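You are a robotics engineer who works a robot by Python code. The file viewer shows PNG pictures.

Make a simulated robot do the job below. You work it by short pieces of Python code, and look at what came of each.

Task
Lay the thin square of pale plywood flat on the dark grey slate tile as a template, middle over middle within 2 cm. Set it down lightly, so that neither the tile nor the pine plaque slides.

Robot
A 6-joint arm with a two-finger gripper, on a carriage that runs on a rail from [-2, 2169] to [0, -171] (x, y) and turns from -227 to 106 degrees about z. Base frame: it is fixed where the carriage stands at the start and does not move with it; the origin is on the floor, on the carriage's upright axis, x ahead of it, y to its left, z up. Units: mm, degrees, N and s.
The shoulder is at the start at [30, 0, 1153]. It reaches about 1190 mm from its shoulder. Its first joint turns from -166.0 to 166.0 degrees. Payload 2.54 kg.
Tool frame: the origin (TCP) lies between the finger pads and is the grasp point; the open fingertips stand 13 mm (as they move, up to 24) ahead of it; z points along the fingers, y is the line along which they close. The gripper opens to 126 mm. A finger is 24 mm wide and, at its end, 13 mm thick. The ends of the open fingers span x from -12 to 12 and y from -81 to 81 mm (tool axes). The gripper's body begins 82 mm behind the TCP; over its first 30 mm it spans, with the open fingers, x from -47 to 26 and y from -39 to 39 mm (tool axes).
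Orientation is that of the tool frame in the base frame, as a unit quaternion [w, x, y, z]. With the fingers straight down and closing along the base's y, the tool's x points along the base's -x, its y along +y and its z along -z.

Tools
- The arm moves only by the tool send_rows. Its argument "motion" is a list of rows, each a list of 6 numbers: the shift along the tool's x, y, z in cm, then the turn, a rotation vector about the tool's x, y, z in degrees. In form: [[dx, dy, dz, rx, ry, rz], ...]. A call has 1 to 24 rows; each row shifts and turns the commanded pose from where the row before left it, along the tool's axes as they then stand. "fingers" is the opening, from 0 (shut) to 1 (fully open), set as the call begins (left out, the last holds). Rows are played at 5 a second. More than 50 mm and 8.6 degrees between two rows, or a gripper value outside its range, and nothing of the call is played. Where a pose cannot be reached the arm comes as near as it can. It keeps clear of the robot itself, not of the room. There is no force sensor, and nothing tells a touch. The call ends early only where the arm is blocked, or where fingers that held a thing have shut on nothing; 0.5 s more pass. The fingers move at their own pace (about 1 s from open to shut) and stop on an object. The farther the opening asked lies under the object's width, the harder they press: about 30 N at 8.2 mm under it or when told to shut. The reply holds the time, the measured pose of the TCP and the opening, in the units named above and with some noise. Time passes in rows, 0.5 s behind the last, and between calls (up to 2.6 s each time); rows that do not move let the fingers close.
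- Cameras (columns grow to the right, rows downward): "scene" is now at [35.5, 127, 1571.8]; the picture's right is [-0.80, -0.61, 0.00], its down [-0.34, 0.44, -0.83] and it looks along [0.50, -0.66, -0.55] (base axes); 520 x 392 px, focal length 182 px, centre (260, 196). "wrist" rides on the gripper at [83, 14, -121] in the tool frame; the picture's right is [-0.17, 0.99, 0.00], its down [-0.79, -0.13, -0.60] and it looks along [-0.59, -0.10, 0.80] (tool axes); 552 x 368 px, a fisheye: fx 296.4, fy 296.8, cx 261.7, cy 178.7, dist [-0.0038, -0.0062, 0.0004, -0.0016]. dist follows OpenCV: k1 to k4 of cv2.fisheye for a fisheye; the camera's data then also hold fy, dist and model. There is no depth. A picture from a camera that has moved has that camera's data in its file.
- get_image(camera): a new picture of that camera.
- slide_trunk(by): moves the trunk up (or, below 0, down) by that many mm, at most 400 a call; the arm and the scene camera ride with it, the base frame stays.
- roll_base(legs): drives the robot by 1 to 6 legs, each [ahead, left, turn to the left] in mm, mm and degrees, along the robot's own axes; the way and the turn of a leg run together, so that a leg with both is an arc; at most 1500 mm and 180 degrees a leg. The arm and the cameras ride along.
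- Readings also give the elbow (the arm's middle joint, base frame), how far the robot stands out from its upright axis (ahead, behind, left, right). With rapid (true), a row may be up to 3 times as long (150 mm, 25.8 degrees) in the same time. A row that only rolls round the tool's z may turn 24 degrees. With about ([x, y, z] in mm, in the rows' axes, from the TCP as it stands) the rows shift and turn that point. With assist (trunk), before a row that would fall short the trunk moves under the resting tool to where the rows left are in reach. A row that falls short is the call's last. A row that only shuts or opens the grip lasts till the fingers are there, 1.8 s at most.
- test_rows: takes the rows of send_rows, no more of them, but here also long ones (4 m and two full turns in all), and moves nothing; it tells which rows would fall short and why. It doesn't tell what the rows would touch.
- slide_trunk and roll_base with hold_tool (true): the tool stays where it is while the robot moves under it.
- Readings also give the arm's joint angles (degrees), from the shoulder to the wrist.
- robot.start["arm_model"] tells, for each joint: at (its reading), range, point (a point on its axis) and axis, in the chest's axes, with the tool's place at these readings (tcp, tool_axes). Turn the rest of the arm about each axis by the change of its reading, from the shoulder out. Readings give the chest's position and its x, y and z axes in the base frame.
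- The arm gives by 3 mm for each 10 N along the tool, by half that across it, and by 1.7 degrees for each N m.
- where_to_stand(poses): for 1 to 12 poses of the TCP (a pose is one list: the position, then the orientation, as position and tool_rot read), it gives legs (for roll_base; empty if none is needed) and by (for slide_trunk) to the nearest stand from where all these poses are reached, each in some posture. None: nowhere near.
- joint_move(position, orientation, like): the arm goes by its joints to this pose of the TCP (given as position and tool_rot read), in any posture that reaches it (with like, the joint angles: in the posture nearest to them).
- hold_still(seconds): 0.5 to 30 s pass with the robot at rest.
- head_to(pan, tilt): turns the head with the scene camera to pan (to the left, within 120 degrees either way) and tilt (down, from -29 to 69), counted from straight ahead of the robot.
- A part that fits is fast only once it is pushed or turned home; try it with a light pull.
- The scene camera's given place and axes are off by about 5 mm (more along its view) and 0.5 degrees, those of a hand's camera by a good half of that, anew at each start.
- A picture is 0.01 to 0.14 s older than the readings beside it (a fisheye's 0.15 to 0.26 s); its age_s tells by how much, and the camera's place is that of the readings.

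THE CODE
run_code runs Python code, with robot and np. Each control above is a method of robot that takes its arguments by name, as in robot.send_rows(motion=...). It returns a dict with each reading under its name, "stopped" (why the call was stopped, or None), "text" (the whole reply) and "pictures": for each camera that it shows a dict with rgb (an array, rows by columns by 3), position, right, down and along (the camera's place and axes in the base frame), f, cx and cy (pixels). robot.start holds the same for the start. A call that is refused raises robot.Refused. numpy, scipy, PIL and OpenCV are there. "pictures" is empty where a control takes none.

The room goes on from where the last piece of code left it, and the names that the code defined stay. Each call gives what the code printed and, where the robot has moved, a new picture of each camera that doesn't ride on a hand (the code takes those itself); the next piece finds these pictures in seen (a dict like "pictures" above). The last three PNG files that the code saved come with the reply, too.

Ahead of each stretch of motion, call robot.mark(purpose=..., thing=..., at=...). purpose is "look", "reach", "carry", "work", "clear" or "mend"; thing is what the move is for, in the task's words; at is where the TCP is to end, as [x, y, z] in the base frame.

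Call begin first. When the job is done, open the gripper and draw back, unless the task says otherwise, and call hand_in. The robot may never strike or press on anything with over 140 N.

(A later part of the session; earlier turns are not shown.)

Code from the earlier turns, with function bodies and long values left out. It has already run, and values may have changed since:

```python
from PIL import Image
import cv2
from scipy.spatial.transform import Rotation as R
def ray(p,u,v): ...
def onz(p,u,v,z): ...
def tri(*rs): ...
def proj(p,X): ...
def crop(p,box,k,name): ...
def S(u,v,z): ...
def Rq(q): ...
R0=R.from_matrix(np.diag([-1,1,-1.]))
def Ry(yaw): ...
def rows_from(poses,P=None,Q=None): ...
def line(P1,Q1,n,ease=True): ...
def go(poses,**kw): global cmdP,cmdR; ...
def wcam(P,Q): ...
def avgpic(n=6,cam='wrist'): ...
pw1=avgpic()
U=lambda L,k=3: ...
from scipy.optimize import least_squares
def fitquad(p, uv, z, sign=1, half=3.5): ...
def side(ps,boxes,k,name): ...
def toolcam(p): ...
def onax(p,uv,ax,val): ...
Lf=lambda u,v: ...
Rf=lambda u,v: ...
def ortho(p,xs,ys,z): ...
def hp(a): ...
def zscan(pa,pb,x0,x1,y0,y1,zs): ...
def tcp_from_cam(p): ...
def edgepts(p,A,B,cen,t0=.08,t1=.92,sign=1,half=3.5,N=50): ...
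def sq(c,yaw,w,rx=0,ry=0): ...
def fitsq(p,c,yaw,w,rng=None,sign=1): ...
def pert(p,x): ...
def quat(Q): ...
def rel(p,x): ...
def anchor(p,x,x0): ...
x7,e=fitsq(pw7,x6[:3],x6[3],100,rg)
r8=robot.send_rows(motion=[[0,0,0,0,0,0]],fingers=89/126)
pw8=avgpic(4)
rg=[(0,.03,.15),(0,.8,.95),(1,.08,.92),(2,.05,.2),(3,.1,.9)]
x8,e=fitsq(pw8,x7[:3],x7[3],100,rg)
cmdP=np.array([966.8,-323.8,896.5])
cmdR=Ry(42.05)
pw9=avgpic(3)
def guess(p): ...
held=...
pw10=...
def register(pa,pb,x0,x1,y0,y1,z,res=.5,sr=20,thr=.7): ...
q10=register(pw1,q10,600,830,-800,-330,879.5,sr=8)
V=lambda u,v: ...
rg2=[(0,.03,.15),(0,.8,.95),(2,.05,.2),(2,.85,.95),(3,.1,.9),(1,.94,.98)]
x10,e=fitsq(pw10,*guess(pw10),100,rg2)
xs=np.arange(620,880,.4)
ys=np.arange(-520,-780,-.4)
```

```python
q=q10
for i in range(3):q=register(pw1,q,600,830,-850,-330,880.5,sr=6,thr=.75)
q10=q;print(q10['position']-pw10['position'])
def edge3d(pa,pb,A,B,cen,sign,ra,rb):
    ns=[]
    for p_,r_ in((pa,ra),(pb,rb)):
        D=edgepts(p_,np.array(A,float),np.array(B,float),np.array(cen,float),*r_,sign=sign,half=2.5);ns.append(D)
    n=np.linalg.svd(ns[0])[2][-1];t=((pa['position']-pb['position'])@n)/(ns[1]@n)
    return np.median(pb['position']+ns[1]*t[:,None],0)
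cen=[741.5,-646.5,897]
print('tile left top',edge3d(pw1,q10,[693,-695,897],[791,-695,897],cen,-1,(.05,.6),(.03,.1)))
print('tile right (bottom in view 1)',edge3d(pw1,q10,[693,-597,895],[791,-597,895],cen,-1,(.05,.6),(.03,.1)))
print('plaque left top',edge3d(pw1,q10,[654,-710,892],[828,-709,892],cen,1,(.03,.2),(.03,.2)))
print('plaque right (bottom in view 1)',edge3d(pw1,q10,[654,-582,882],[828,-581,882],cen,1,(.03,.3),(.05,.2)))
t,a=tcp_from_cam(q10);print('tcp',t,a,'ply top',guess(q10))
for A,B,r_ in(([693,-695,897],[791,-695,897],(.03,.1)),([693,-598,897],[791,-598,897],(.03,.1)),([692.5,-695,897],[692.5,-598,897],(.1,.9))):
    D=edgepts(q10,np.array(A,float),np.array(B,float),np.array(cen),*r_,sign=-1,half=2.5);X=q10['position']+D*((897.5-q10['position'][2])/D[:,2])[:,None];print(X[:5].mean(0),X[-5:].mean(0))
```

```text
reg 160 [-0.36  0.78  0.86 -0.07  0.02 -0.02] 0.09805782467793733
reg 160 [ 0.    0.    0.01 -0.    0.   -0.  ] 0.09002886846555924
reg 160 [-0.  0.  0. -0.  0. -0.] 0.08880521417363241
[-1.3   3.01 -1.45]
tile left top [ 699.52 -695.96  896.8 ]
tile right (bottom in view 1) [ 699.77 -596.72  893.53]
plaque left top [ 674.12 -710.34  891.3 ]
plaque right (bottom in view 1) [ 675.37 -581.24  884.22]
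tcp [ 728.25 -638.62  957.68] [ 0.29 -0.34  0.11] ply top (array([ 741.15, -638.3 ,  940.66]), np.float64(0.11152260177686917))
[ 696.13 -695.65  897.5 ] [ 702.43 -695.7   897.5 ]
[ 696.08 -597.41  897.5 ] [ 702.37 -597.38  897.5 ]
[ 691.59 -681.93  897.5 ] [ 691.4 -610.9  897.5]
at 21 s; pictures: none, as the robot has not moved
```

```python
cmdP=np.array([728.25,-638.6,957.7]);cmdR=Ry(0.1)
robot.mark(purpose='carry',thing='thin square of pale plywood',at=[729,-648,918])
tgt=np.array([729,-646.8,923.]);poses=[]
for t,tz in((.3,.17),(.75,.48),(1,.78),(1,1)):
    q=cmdP+(tgt-cmdP)*t;q[2]=cmdP[2]+(tgt[2]-cmdP[2])*tz;poses.append((q,cmdR))
r11=go(poses);pw11=avgpic(4);print(tcp_from_cam(pw11))
def reg(p):
    q=register(q10,p,620,830,-850,-400,880.5,sr=20,thr=.8);return register(q10,q,620,830,-850,-400,880.5,sr=6,thr=.8)
q11=reg(pw11);print(tcp_from_cam(q11),guess(q11))
x11,e=fitsq(q11,*guess(q11),100,[(0,.03,.12),(2,.88,.97),(3,.1,.9),(1,.1,.9)]);print(x11,e,rel(q11,x11))
print('plaque L/R',edge3d(q10,q11,[654,-710.3,891.3],[828,-709.5,891.3],cen,1,(.03,.2),(.03,.2)),edge3d(q10,q11,[654,-582,891.3],[828,-581,891.3],cen,1,(.05,.2),(.05,.2)))
crop(pw11,(0,0,552,368),3,'a.png')
```

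```text
time: 22.3
position: [729.5, -650.4, 924.8]
tool_rot: [0.001, 0.0, 1.0, 0.001]
finger_gap: 93.4
joint angles: [34.8, 61.3, 0.0, 120.0, 0.2, 90.1, -34.7]
elbow: [354.8, -388.5, 1366.8]
joints allow a turn about the tool's z of: [200.0, -130.0]
trunk travel left (down, up): [-373.0, 117.0]
robot x, y, heading: [1.8, -165.6, 0.1]
stands out: [780.0, 238.0, 2566.0, 550.0]
chest position: [0.1, -165.9, 1153.6]
chest axes: [[1.0, 0.0015, 0.0], [-0.0015, 1.0, 0.0], [0.0, 0.0, 1.0]]
head pan, tilt: [-52.8, 33.7]
cmd [ 729.  -646.8  923. ] stopped None
[[646.6, -637.9, 1044.6], [646.6, -637.9, 1044.6], [646.6, -637.9, 1044.6], [646.6, -637.9, 1044.6]]
(array([ 729.53, -651.72,  923.53]), array([ 0.16,  0.02, -0.11]))
reg 160 [-0.78  5.17  2.09 -0.01 -0.22  0.24] 0.06691079985363046
reg 184 [-0.07 -0.02 -0.01  0.   -0.02  0.  ] 0.02449606713524588
(array([ 729.24, -646.24,  925.96]), array([ 0.15, -0.22,  0.13])) (array([ 742.1 , -645.96,  908.91]), np.float64(0.1321384853304175))
Traceback (most recent call last):
  File "code24", line 10, in <module>
    x11,e=fitsq(q11,*guess(q11),100,[(0,.03,.12),(2,.88,.97),(3,.1,.9),(1,.1,.9)]);print(x11,e,rel(q11,x11))
          ~~~~~^^^^^^^^^^^^^^^^^^^^^^^^^^^^^^^^^^^^^^^^^^^^^^^^^^^^^^^^^^^^^^^^^^^
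  File "code13", line 25, in fitsq
    so=least_squares(f,x,loss='soft_l1',f_scale=.3);x=so.x
  File "code13", line 23, in f
    n=np.cross(C[i],C[(i+1)%4]);o.append(D@n/np.linalg.norm(n)*296)
                                         ~^~
ValueError: matmul: Input operand 1 has a mismatch in its core dimension 0, with gufunc signature (n?,k),(k,m?)->(n?,m?) (size 3 is different from 0)
at 22 s; pictures: scene
```

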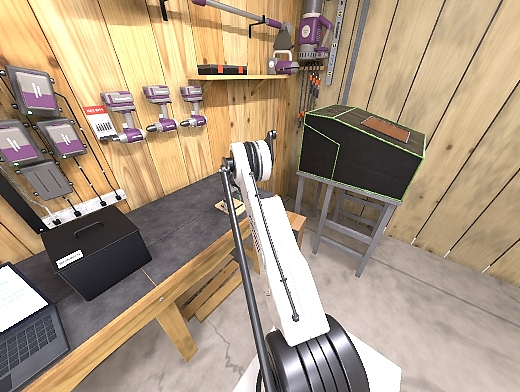

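```python
print('plaque L/R',edge3d(q10,q11,[654,-710.3,891.3],[828,-709.5,891.3],cen,1,(.03,.2),(.03,.2)),edge3d(q10,q11,[654,-582,891.3],[828,-581,891.3],cen,1,(.05,.2),(.05,.2)))
crop(pw11,(0,0,552,368),3,'a.png')
```

```text
plaque L/R [ 673.73 -710.21  891.58] [ 675.6  -582.83  891.89]
at 22 s; pictures: a.png
```

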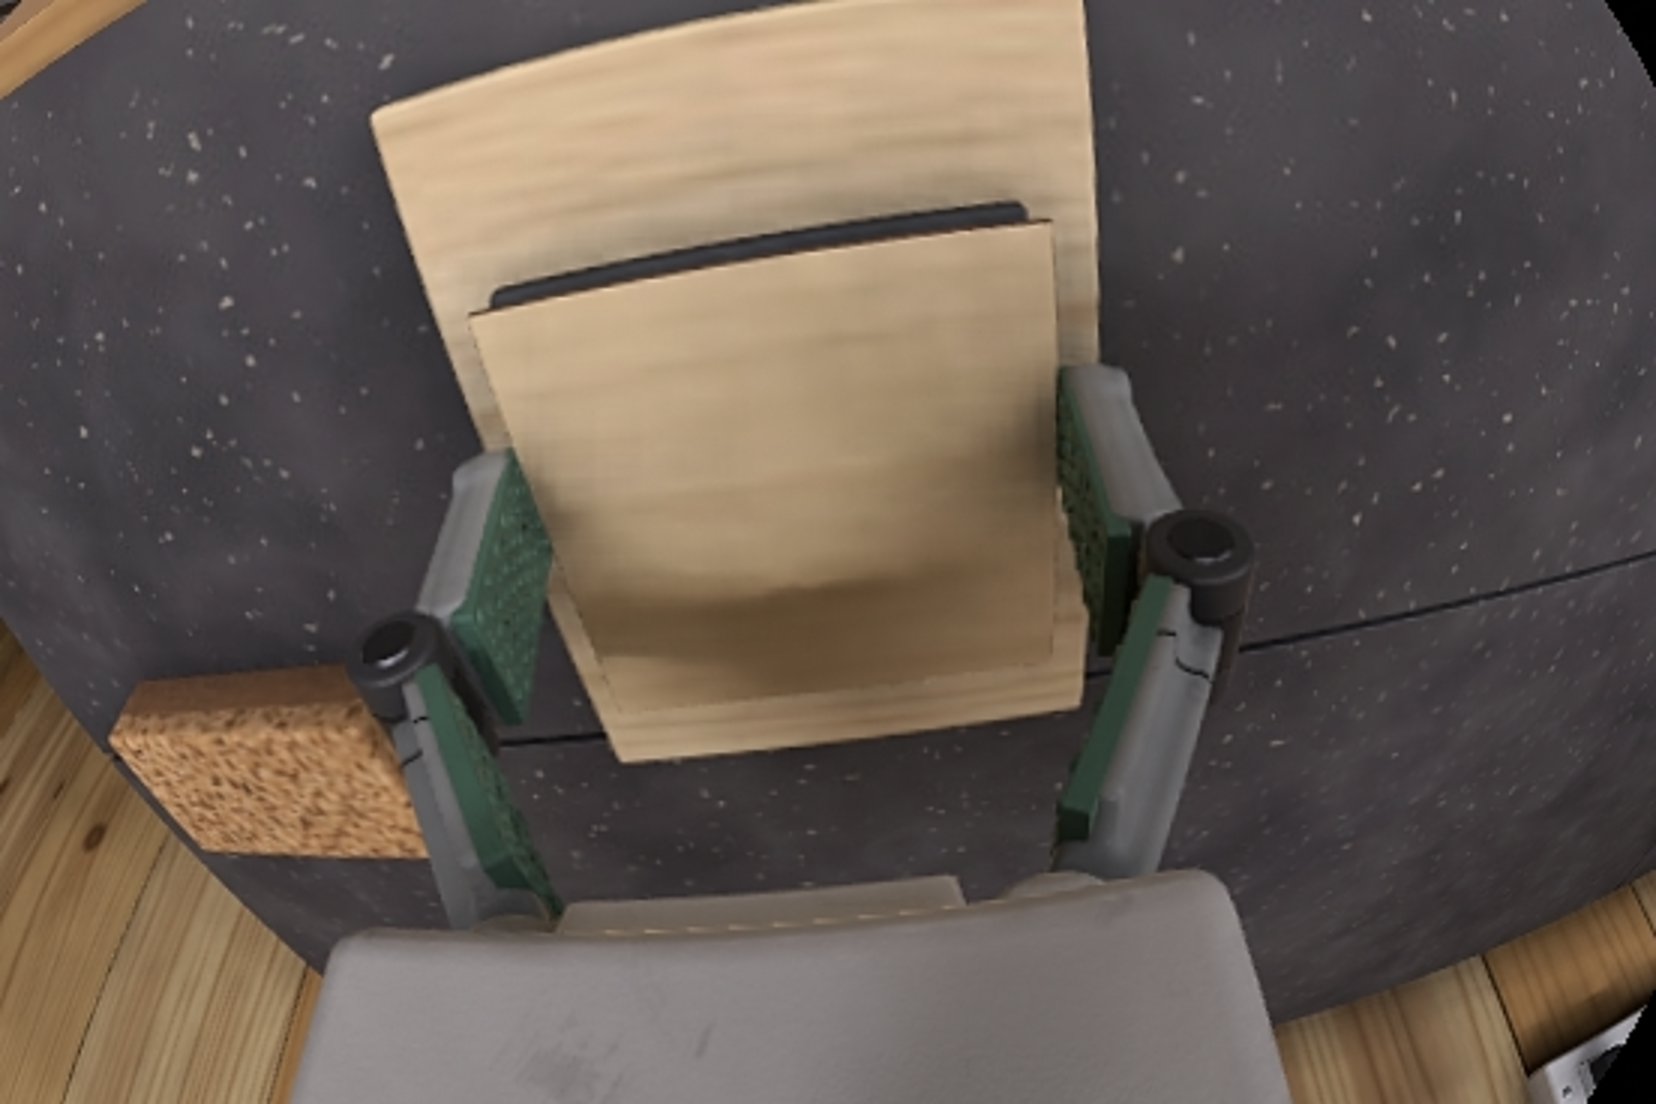

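```python
robot.mark(purpose='carry',thing='thin square of pale plywood',at=[729.5,-650,916])
r12=robot.send_rows(motion=[[0,0,d,0,0,0] for d in(.35,.28,.17,.1)]);print(r12['text'])
pw12=avgpic(4);q12=reg(pw12);print(tcp_from_cam(q12),guess(q12))
crop(pw12,(0,0,552,368),3,'a.png')
```

```text
time: 23.3
position: [730.0, -651.3, 918.1]
tool_rot: [0.001, 0.0, 1.0, 0.001]
finger_gap: 93.4
joint angles: [34.8, 62.1, 0.0, 120.4, 0.2, 90.1, -34.7]
elbow: [350.5, -392.5, 1362.4]
joints allow a turn about the tool's z of: [200.0, -130.0]
trunk travel left (down, up): [-373.0, 117.0]
robot x, y, heading: [1.8, -165.6, 0.1]
stands out: [781.0, 238.0, 2566.0, 551.0]
chest position: [0.1, -165.8, 1153.7]
chest axes: [[1.0, 0.0015, 0.0001], [-0.0015, 1.0, -0.0001], [-0.0001, 0.0001, 1.0]]
head pan, tilt: [-52.8, 33.7]
[[647.0, -638.2, 1037.3], [647.0, -638.2, 1037.3], [647.0, -638.2, 1037.3], [647.0, -638.2, 1037.3]]
reg 155 [-0.18  4.    1.03  0.06 -0.28  0.1 ] 0.048934155153887104
reg 177 [-0.   -0.09  0.02  0.02  0.01  0.01] 0.02559340462784121
(array([ 730.23, -647.75,  917.57]), array([ 0.17, -0.18,  0.12])) (array([ 743.08, -647.48,  900.51]), np.float64(0.1227662839121194))
at 23 s; pictures: scene, a.png
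```

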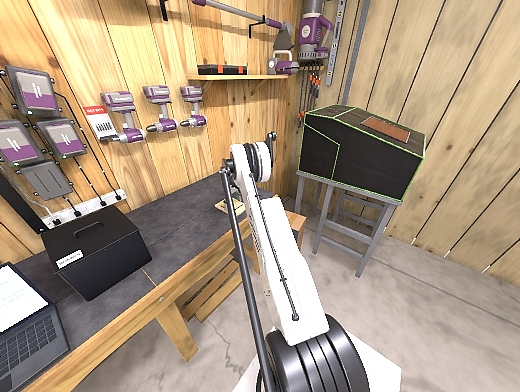

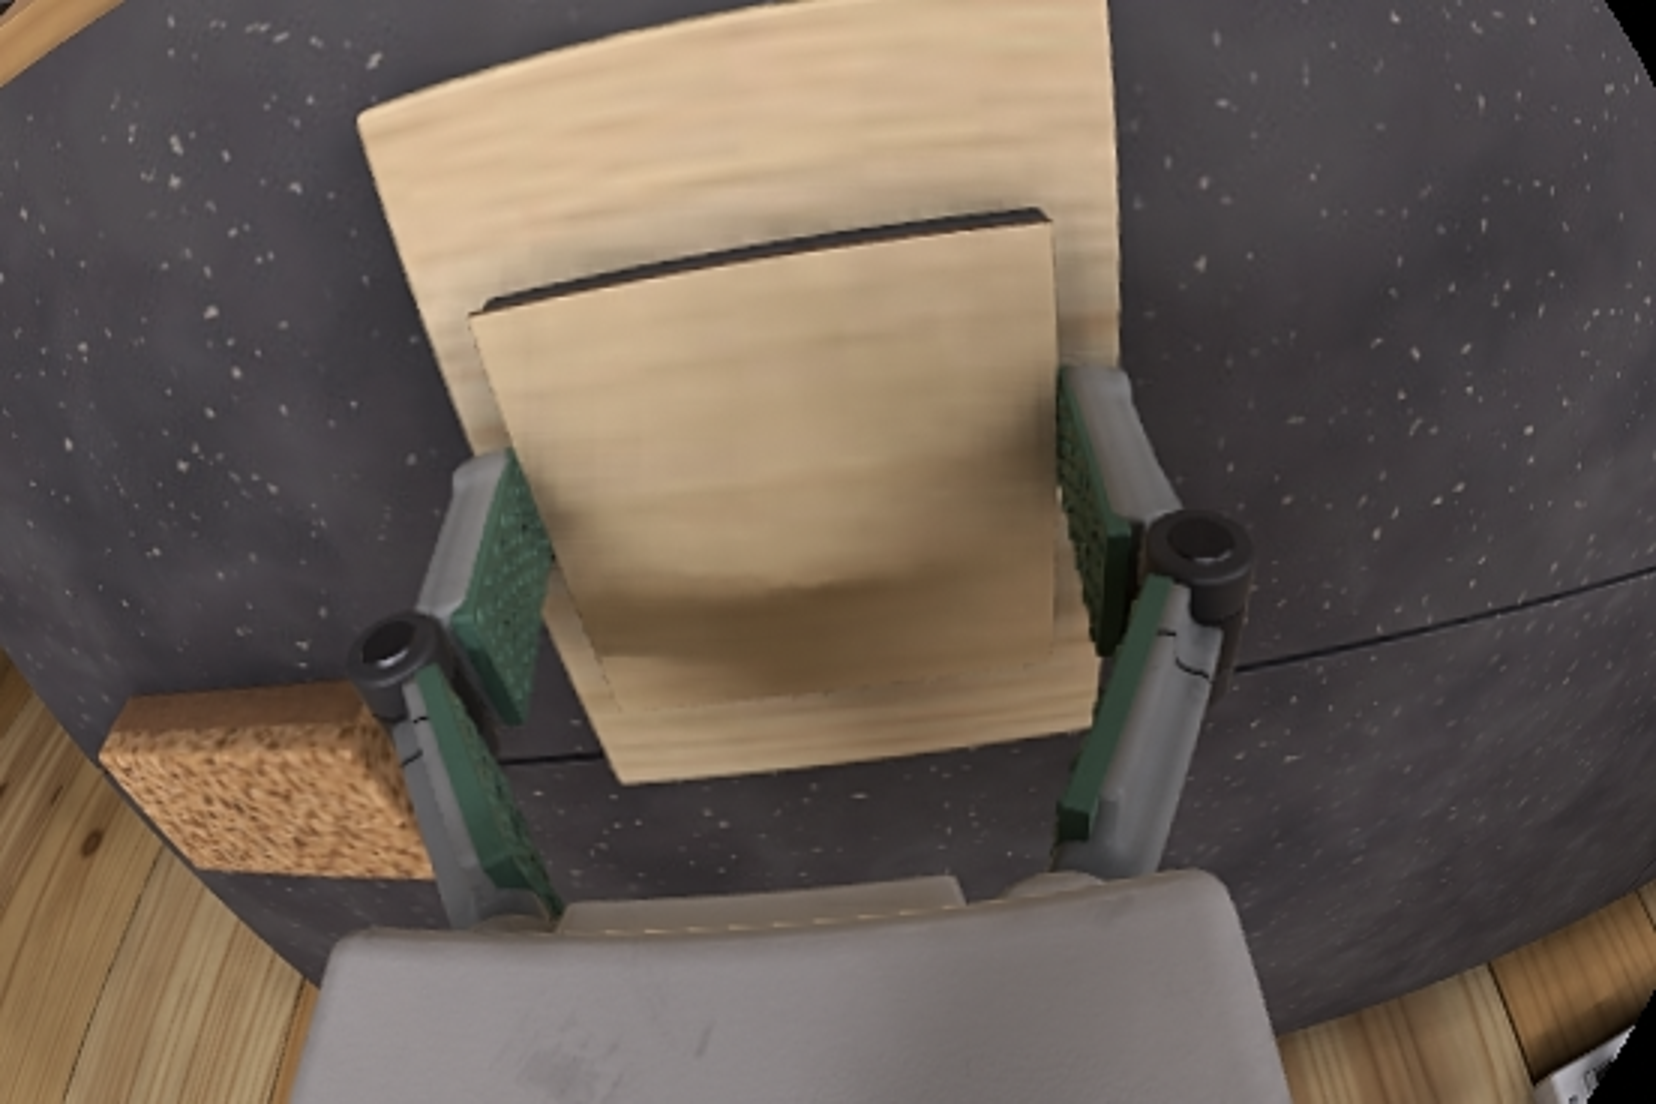

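```python
robot.mark(purpose='clear',thing='thin square of pale plywood',at=[680,-640,1030])
r13=robot.send_rows(motion=[[0,0,0,0,0,0]],fingers=114/126);print(r13['finger_gap'],r13['position'])
cmdP=np.array([730,-651.3,917.]);cmdR=Ry(0)
if r13['finger_gap']>105:
    r14=go([(np.array(a,float),cmdR) for a in([730,-651.3,924],[730,-651.3,942],[722,-650,970],[706,-646,998],[690,-642,1019],[680,-640,1030])])
    pw14=avgpic(4);q14=reg(pw14)
    crop(pw14,(0,0,552,368),3,'a.png')
    xs=np.arange(630,850,.4);ys=np.arange(-540,-760,-.4)
    Image.fromarray(np.hstack([ortho(pw1,xs,ys,897.3),ortho(q10,xs,ys,897.3),ortho(q14,xs,ys,897.3)])).save('b.png')
```

```text
112.7 [730.0, -650.8, 915.9]
time: 25.5
position: [679.7, -640.2, 1032.3]
tool_rot: [0.001, 0.0, 1.0, 0.0]
finger_gap: 112.7
joint angles: [36.2, 48.2, 0.0, 116.3, 0.1, 89.9, -36.1]
elbow: [299.7, -363.8, 1448.8]
joints allow a turn about the tool's z of: [200.0, -130.0]
trunk travel left (down, up): [-373.0, 117.0]
robot x, y, heading: [1.8, -165.6, 0.1]
stands out: [731.0, 238.0, 2566.0, 548.0]
chest position: [0.2, -165.8, 1153.6]
chest axes: [[1.0, 0.0015, -0.0001], [-0.0015, 1.0, 0.0], [0.0001, 0.0, 1.0]]
head pan, tilt: [-52.8, 33.7]
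cmd [ 680. -640. 1030.] stopped None
[[597.3, -626.4, 1153.3], [597.3, -626.4, 1153.3], [597.3, -626.4, 1153.3], [597.3, -626.4, 1153.3]]
reg 119 [ 0.07  2.98 -5.1   0.03 -0.36  0.15] 0.049341466699331704
reg 149 [-0.03 -0.33  0.01  0.04 -0.    0.02] 0.03044633881168579
at 26 s; pictures: scene, a.png, b.png
```

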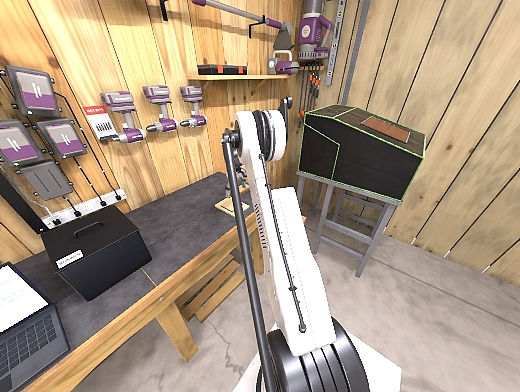

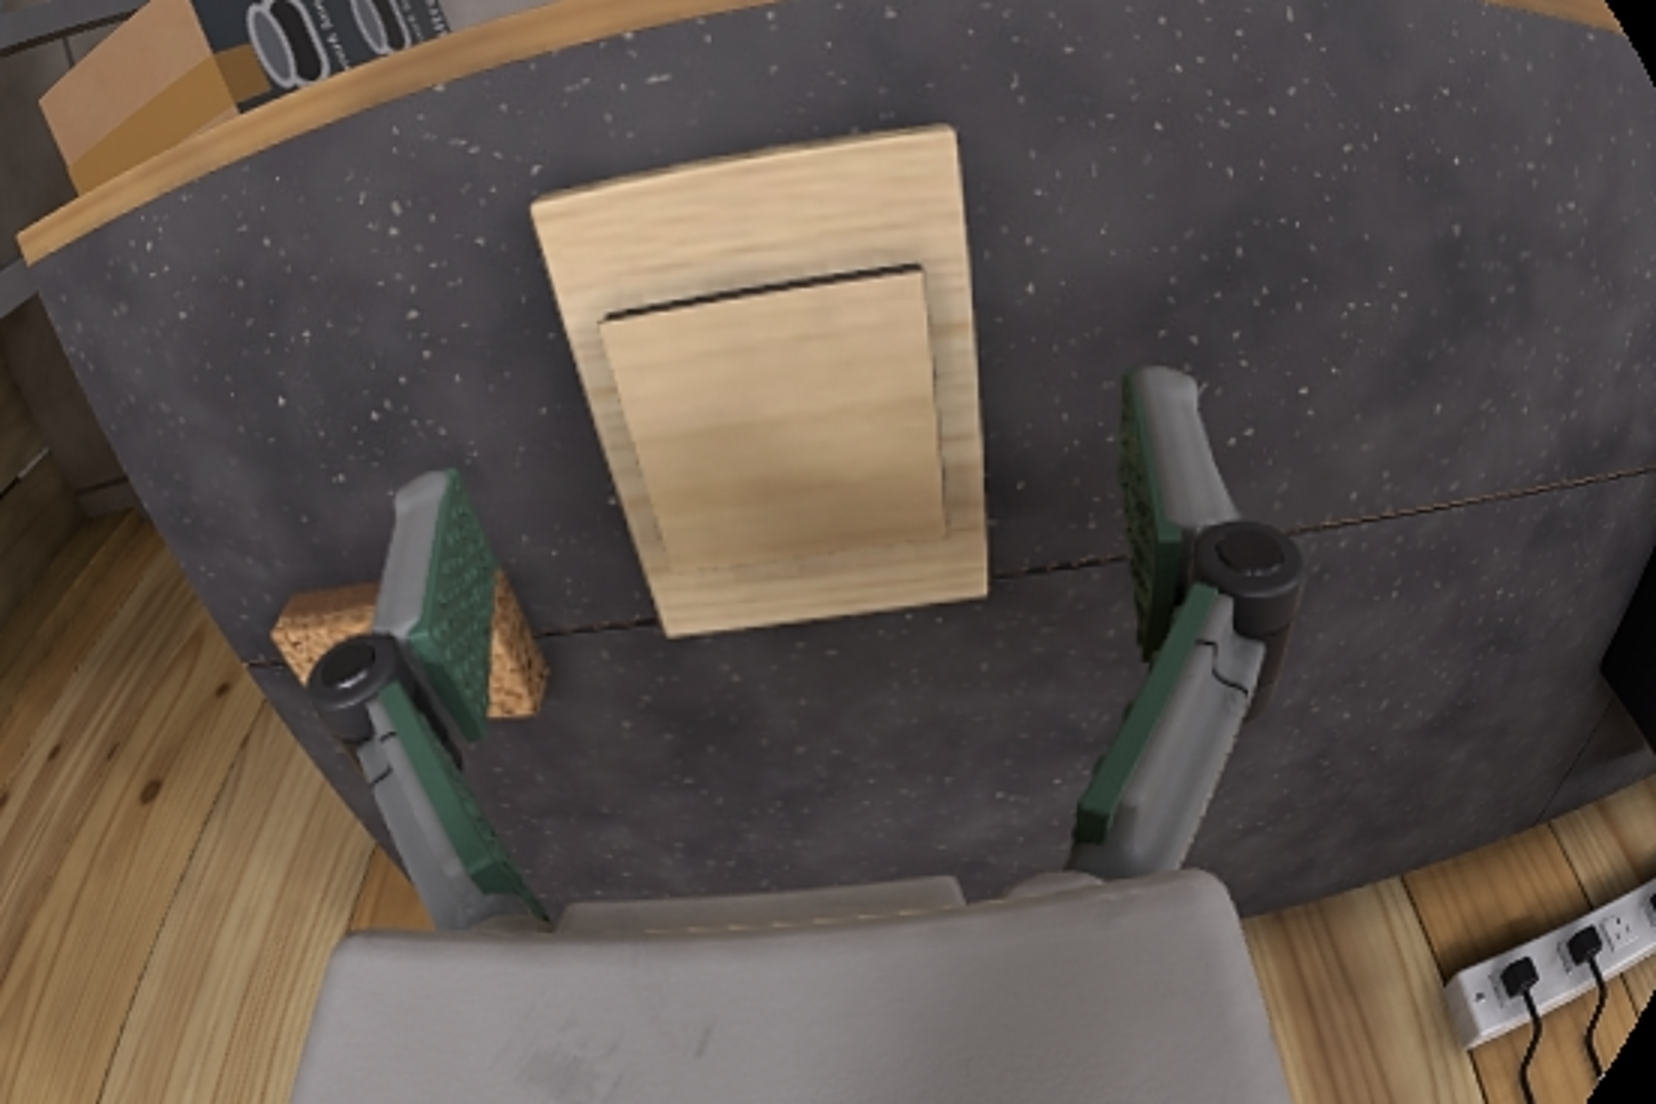

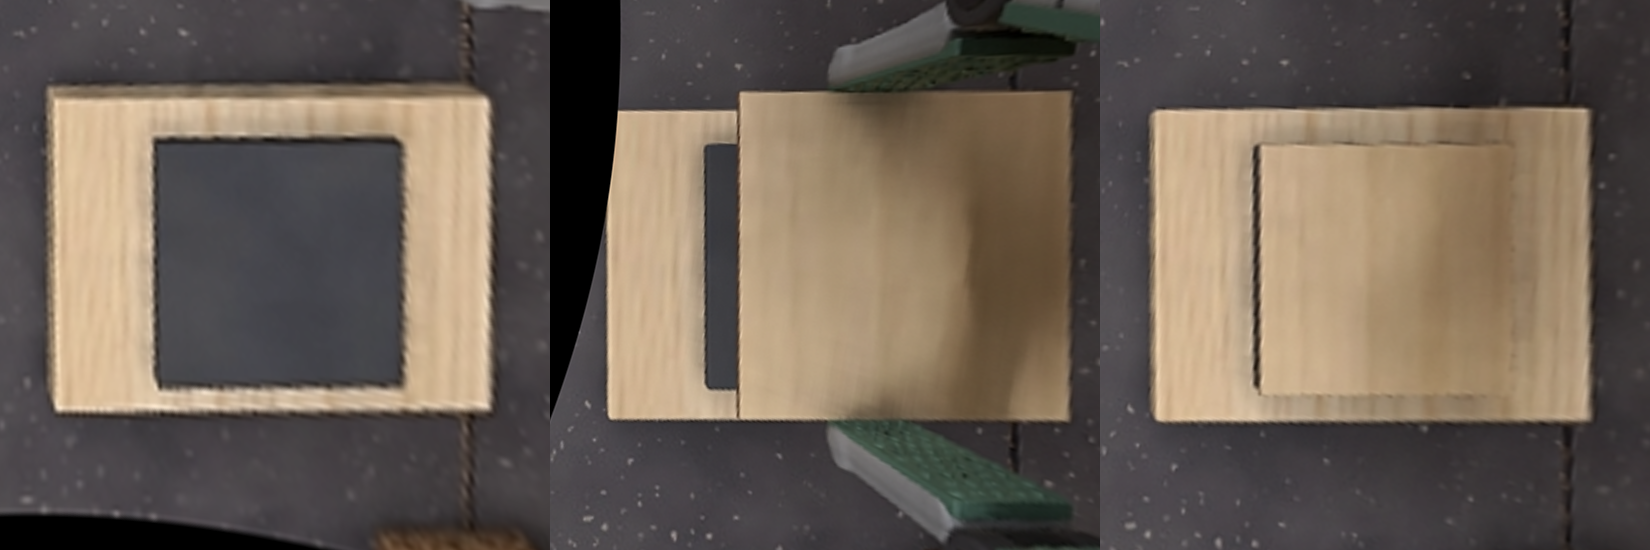

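Request:
hand_in()

```text
Handed in.
```

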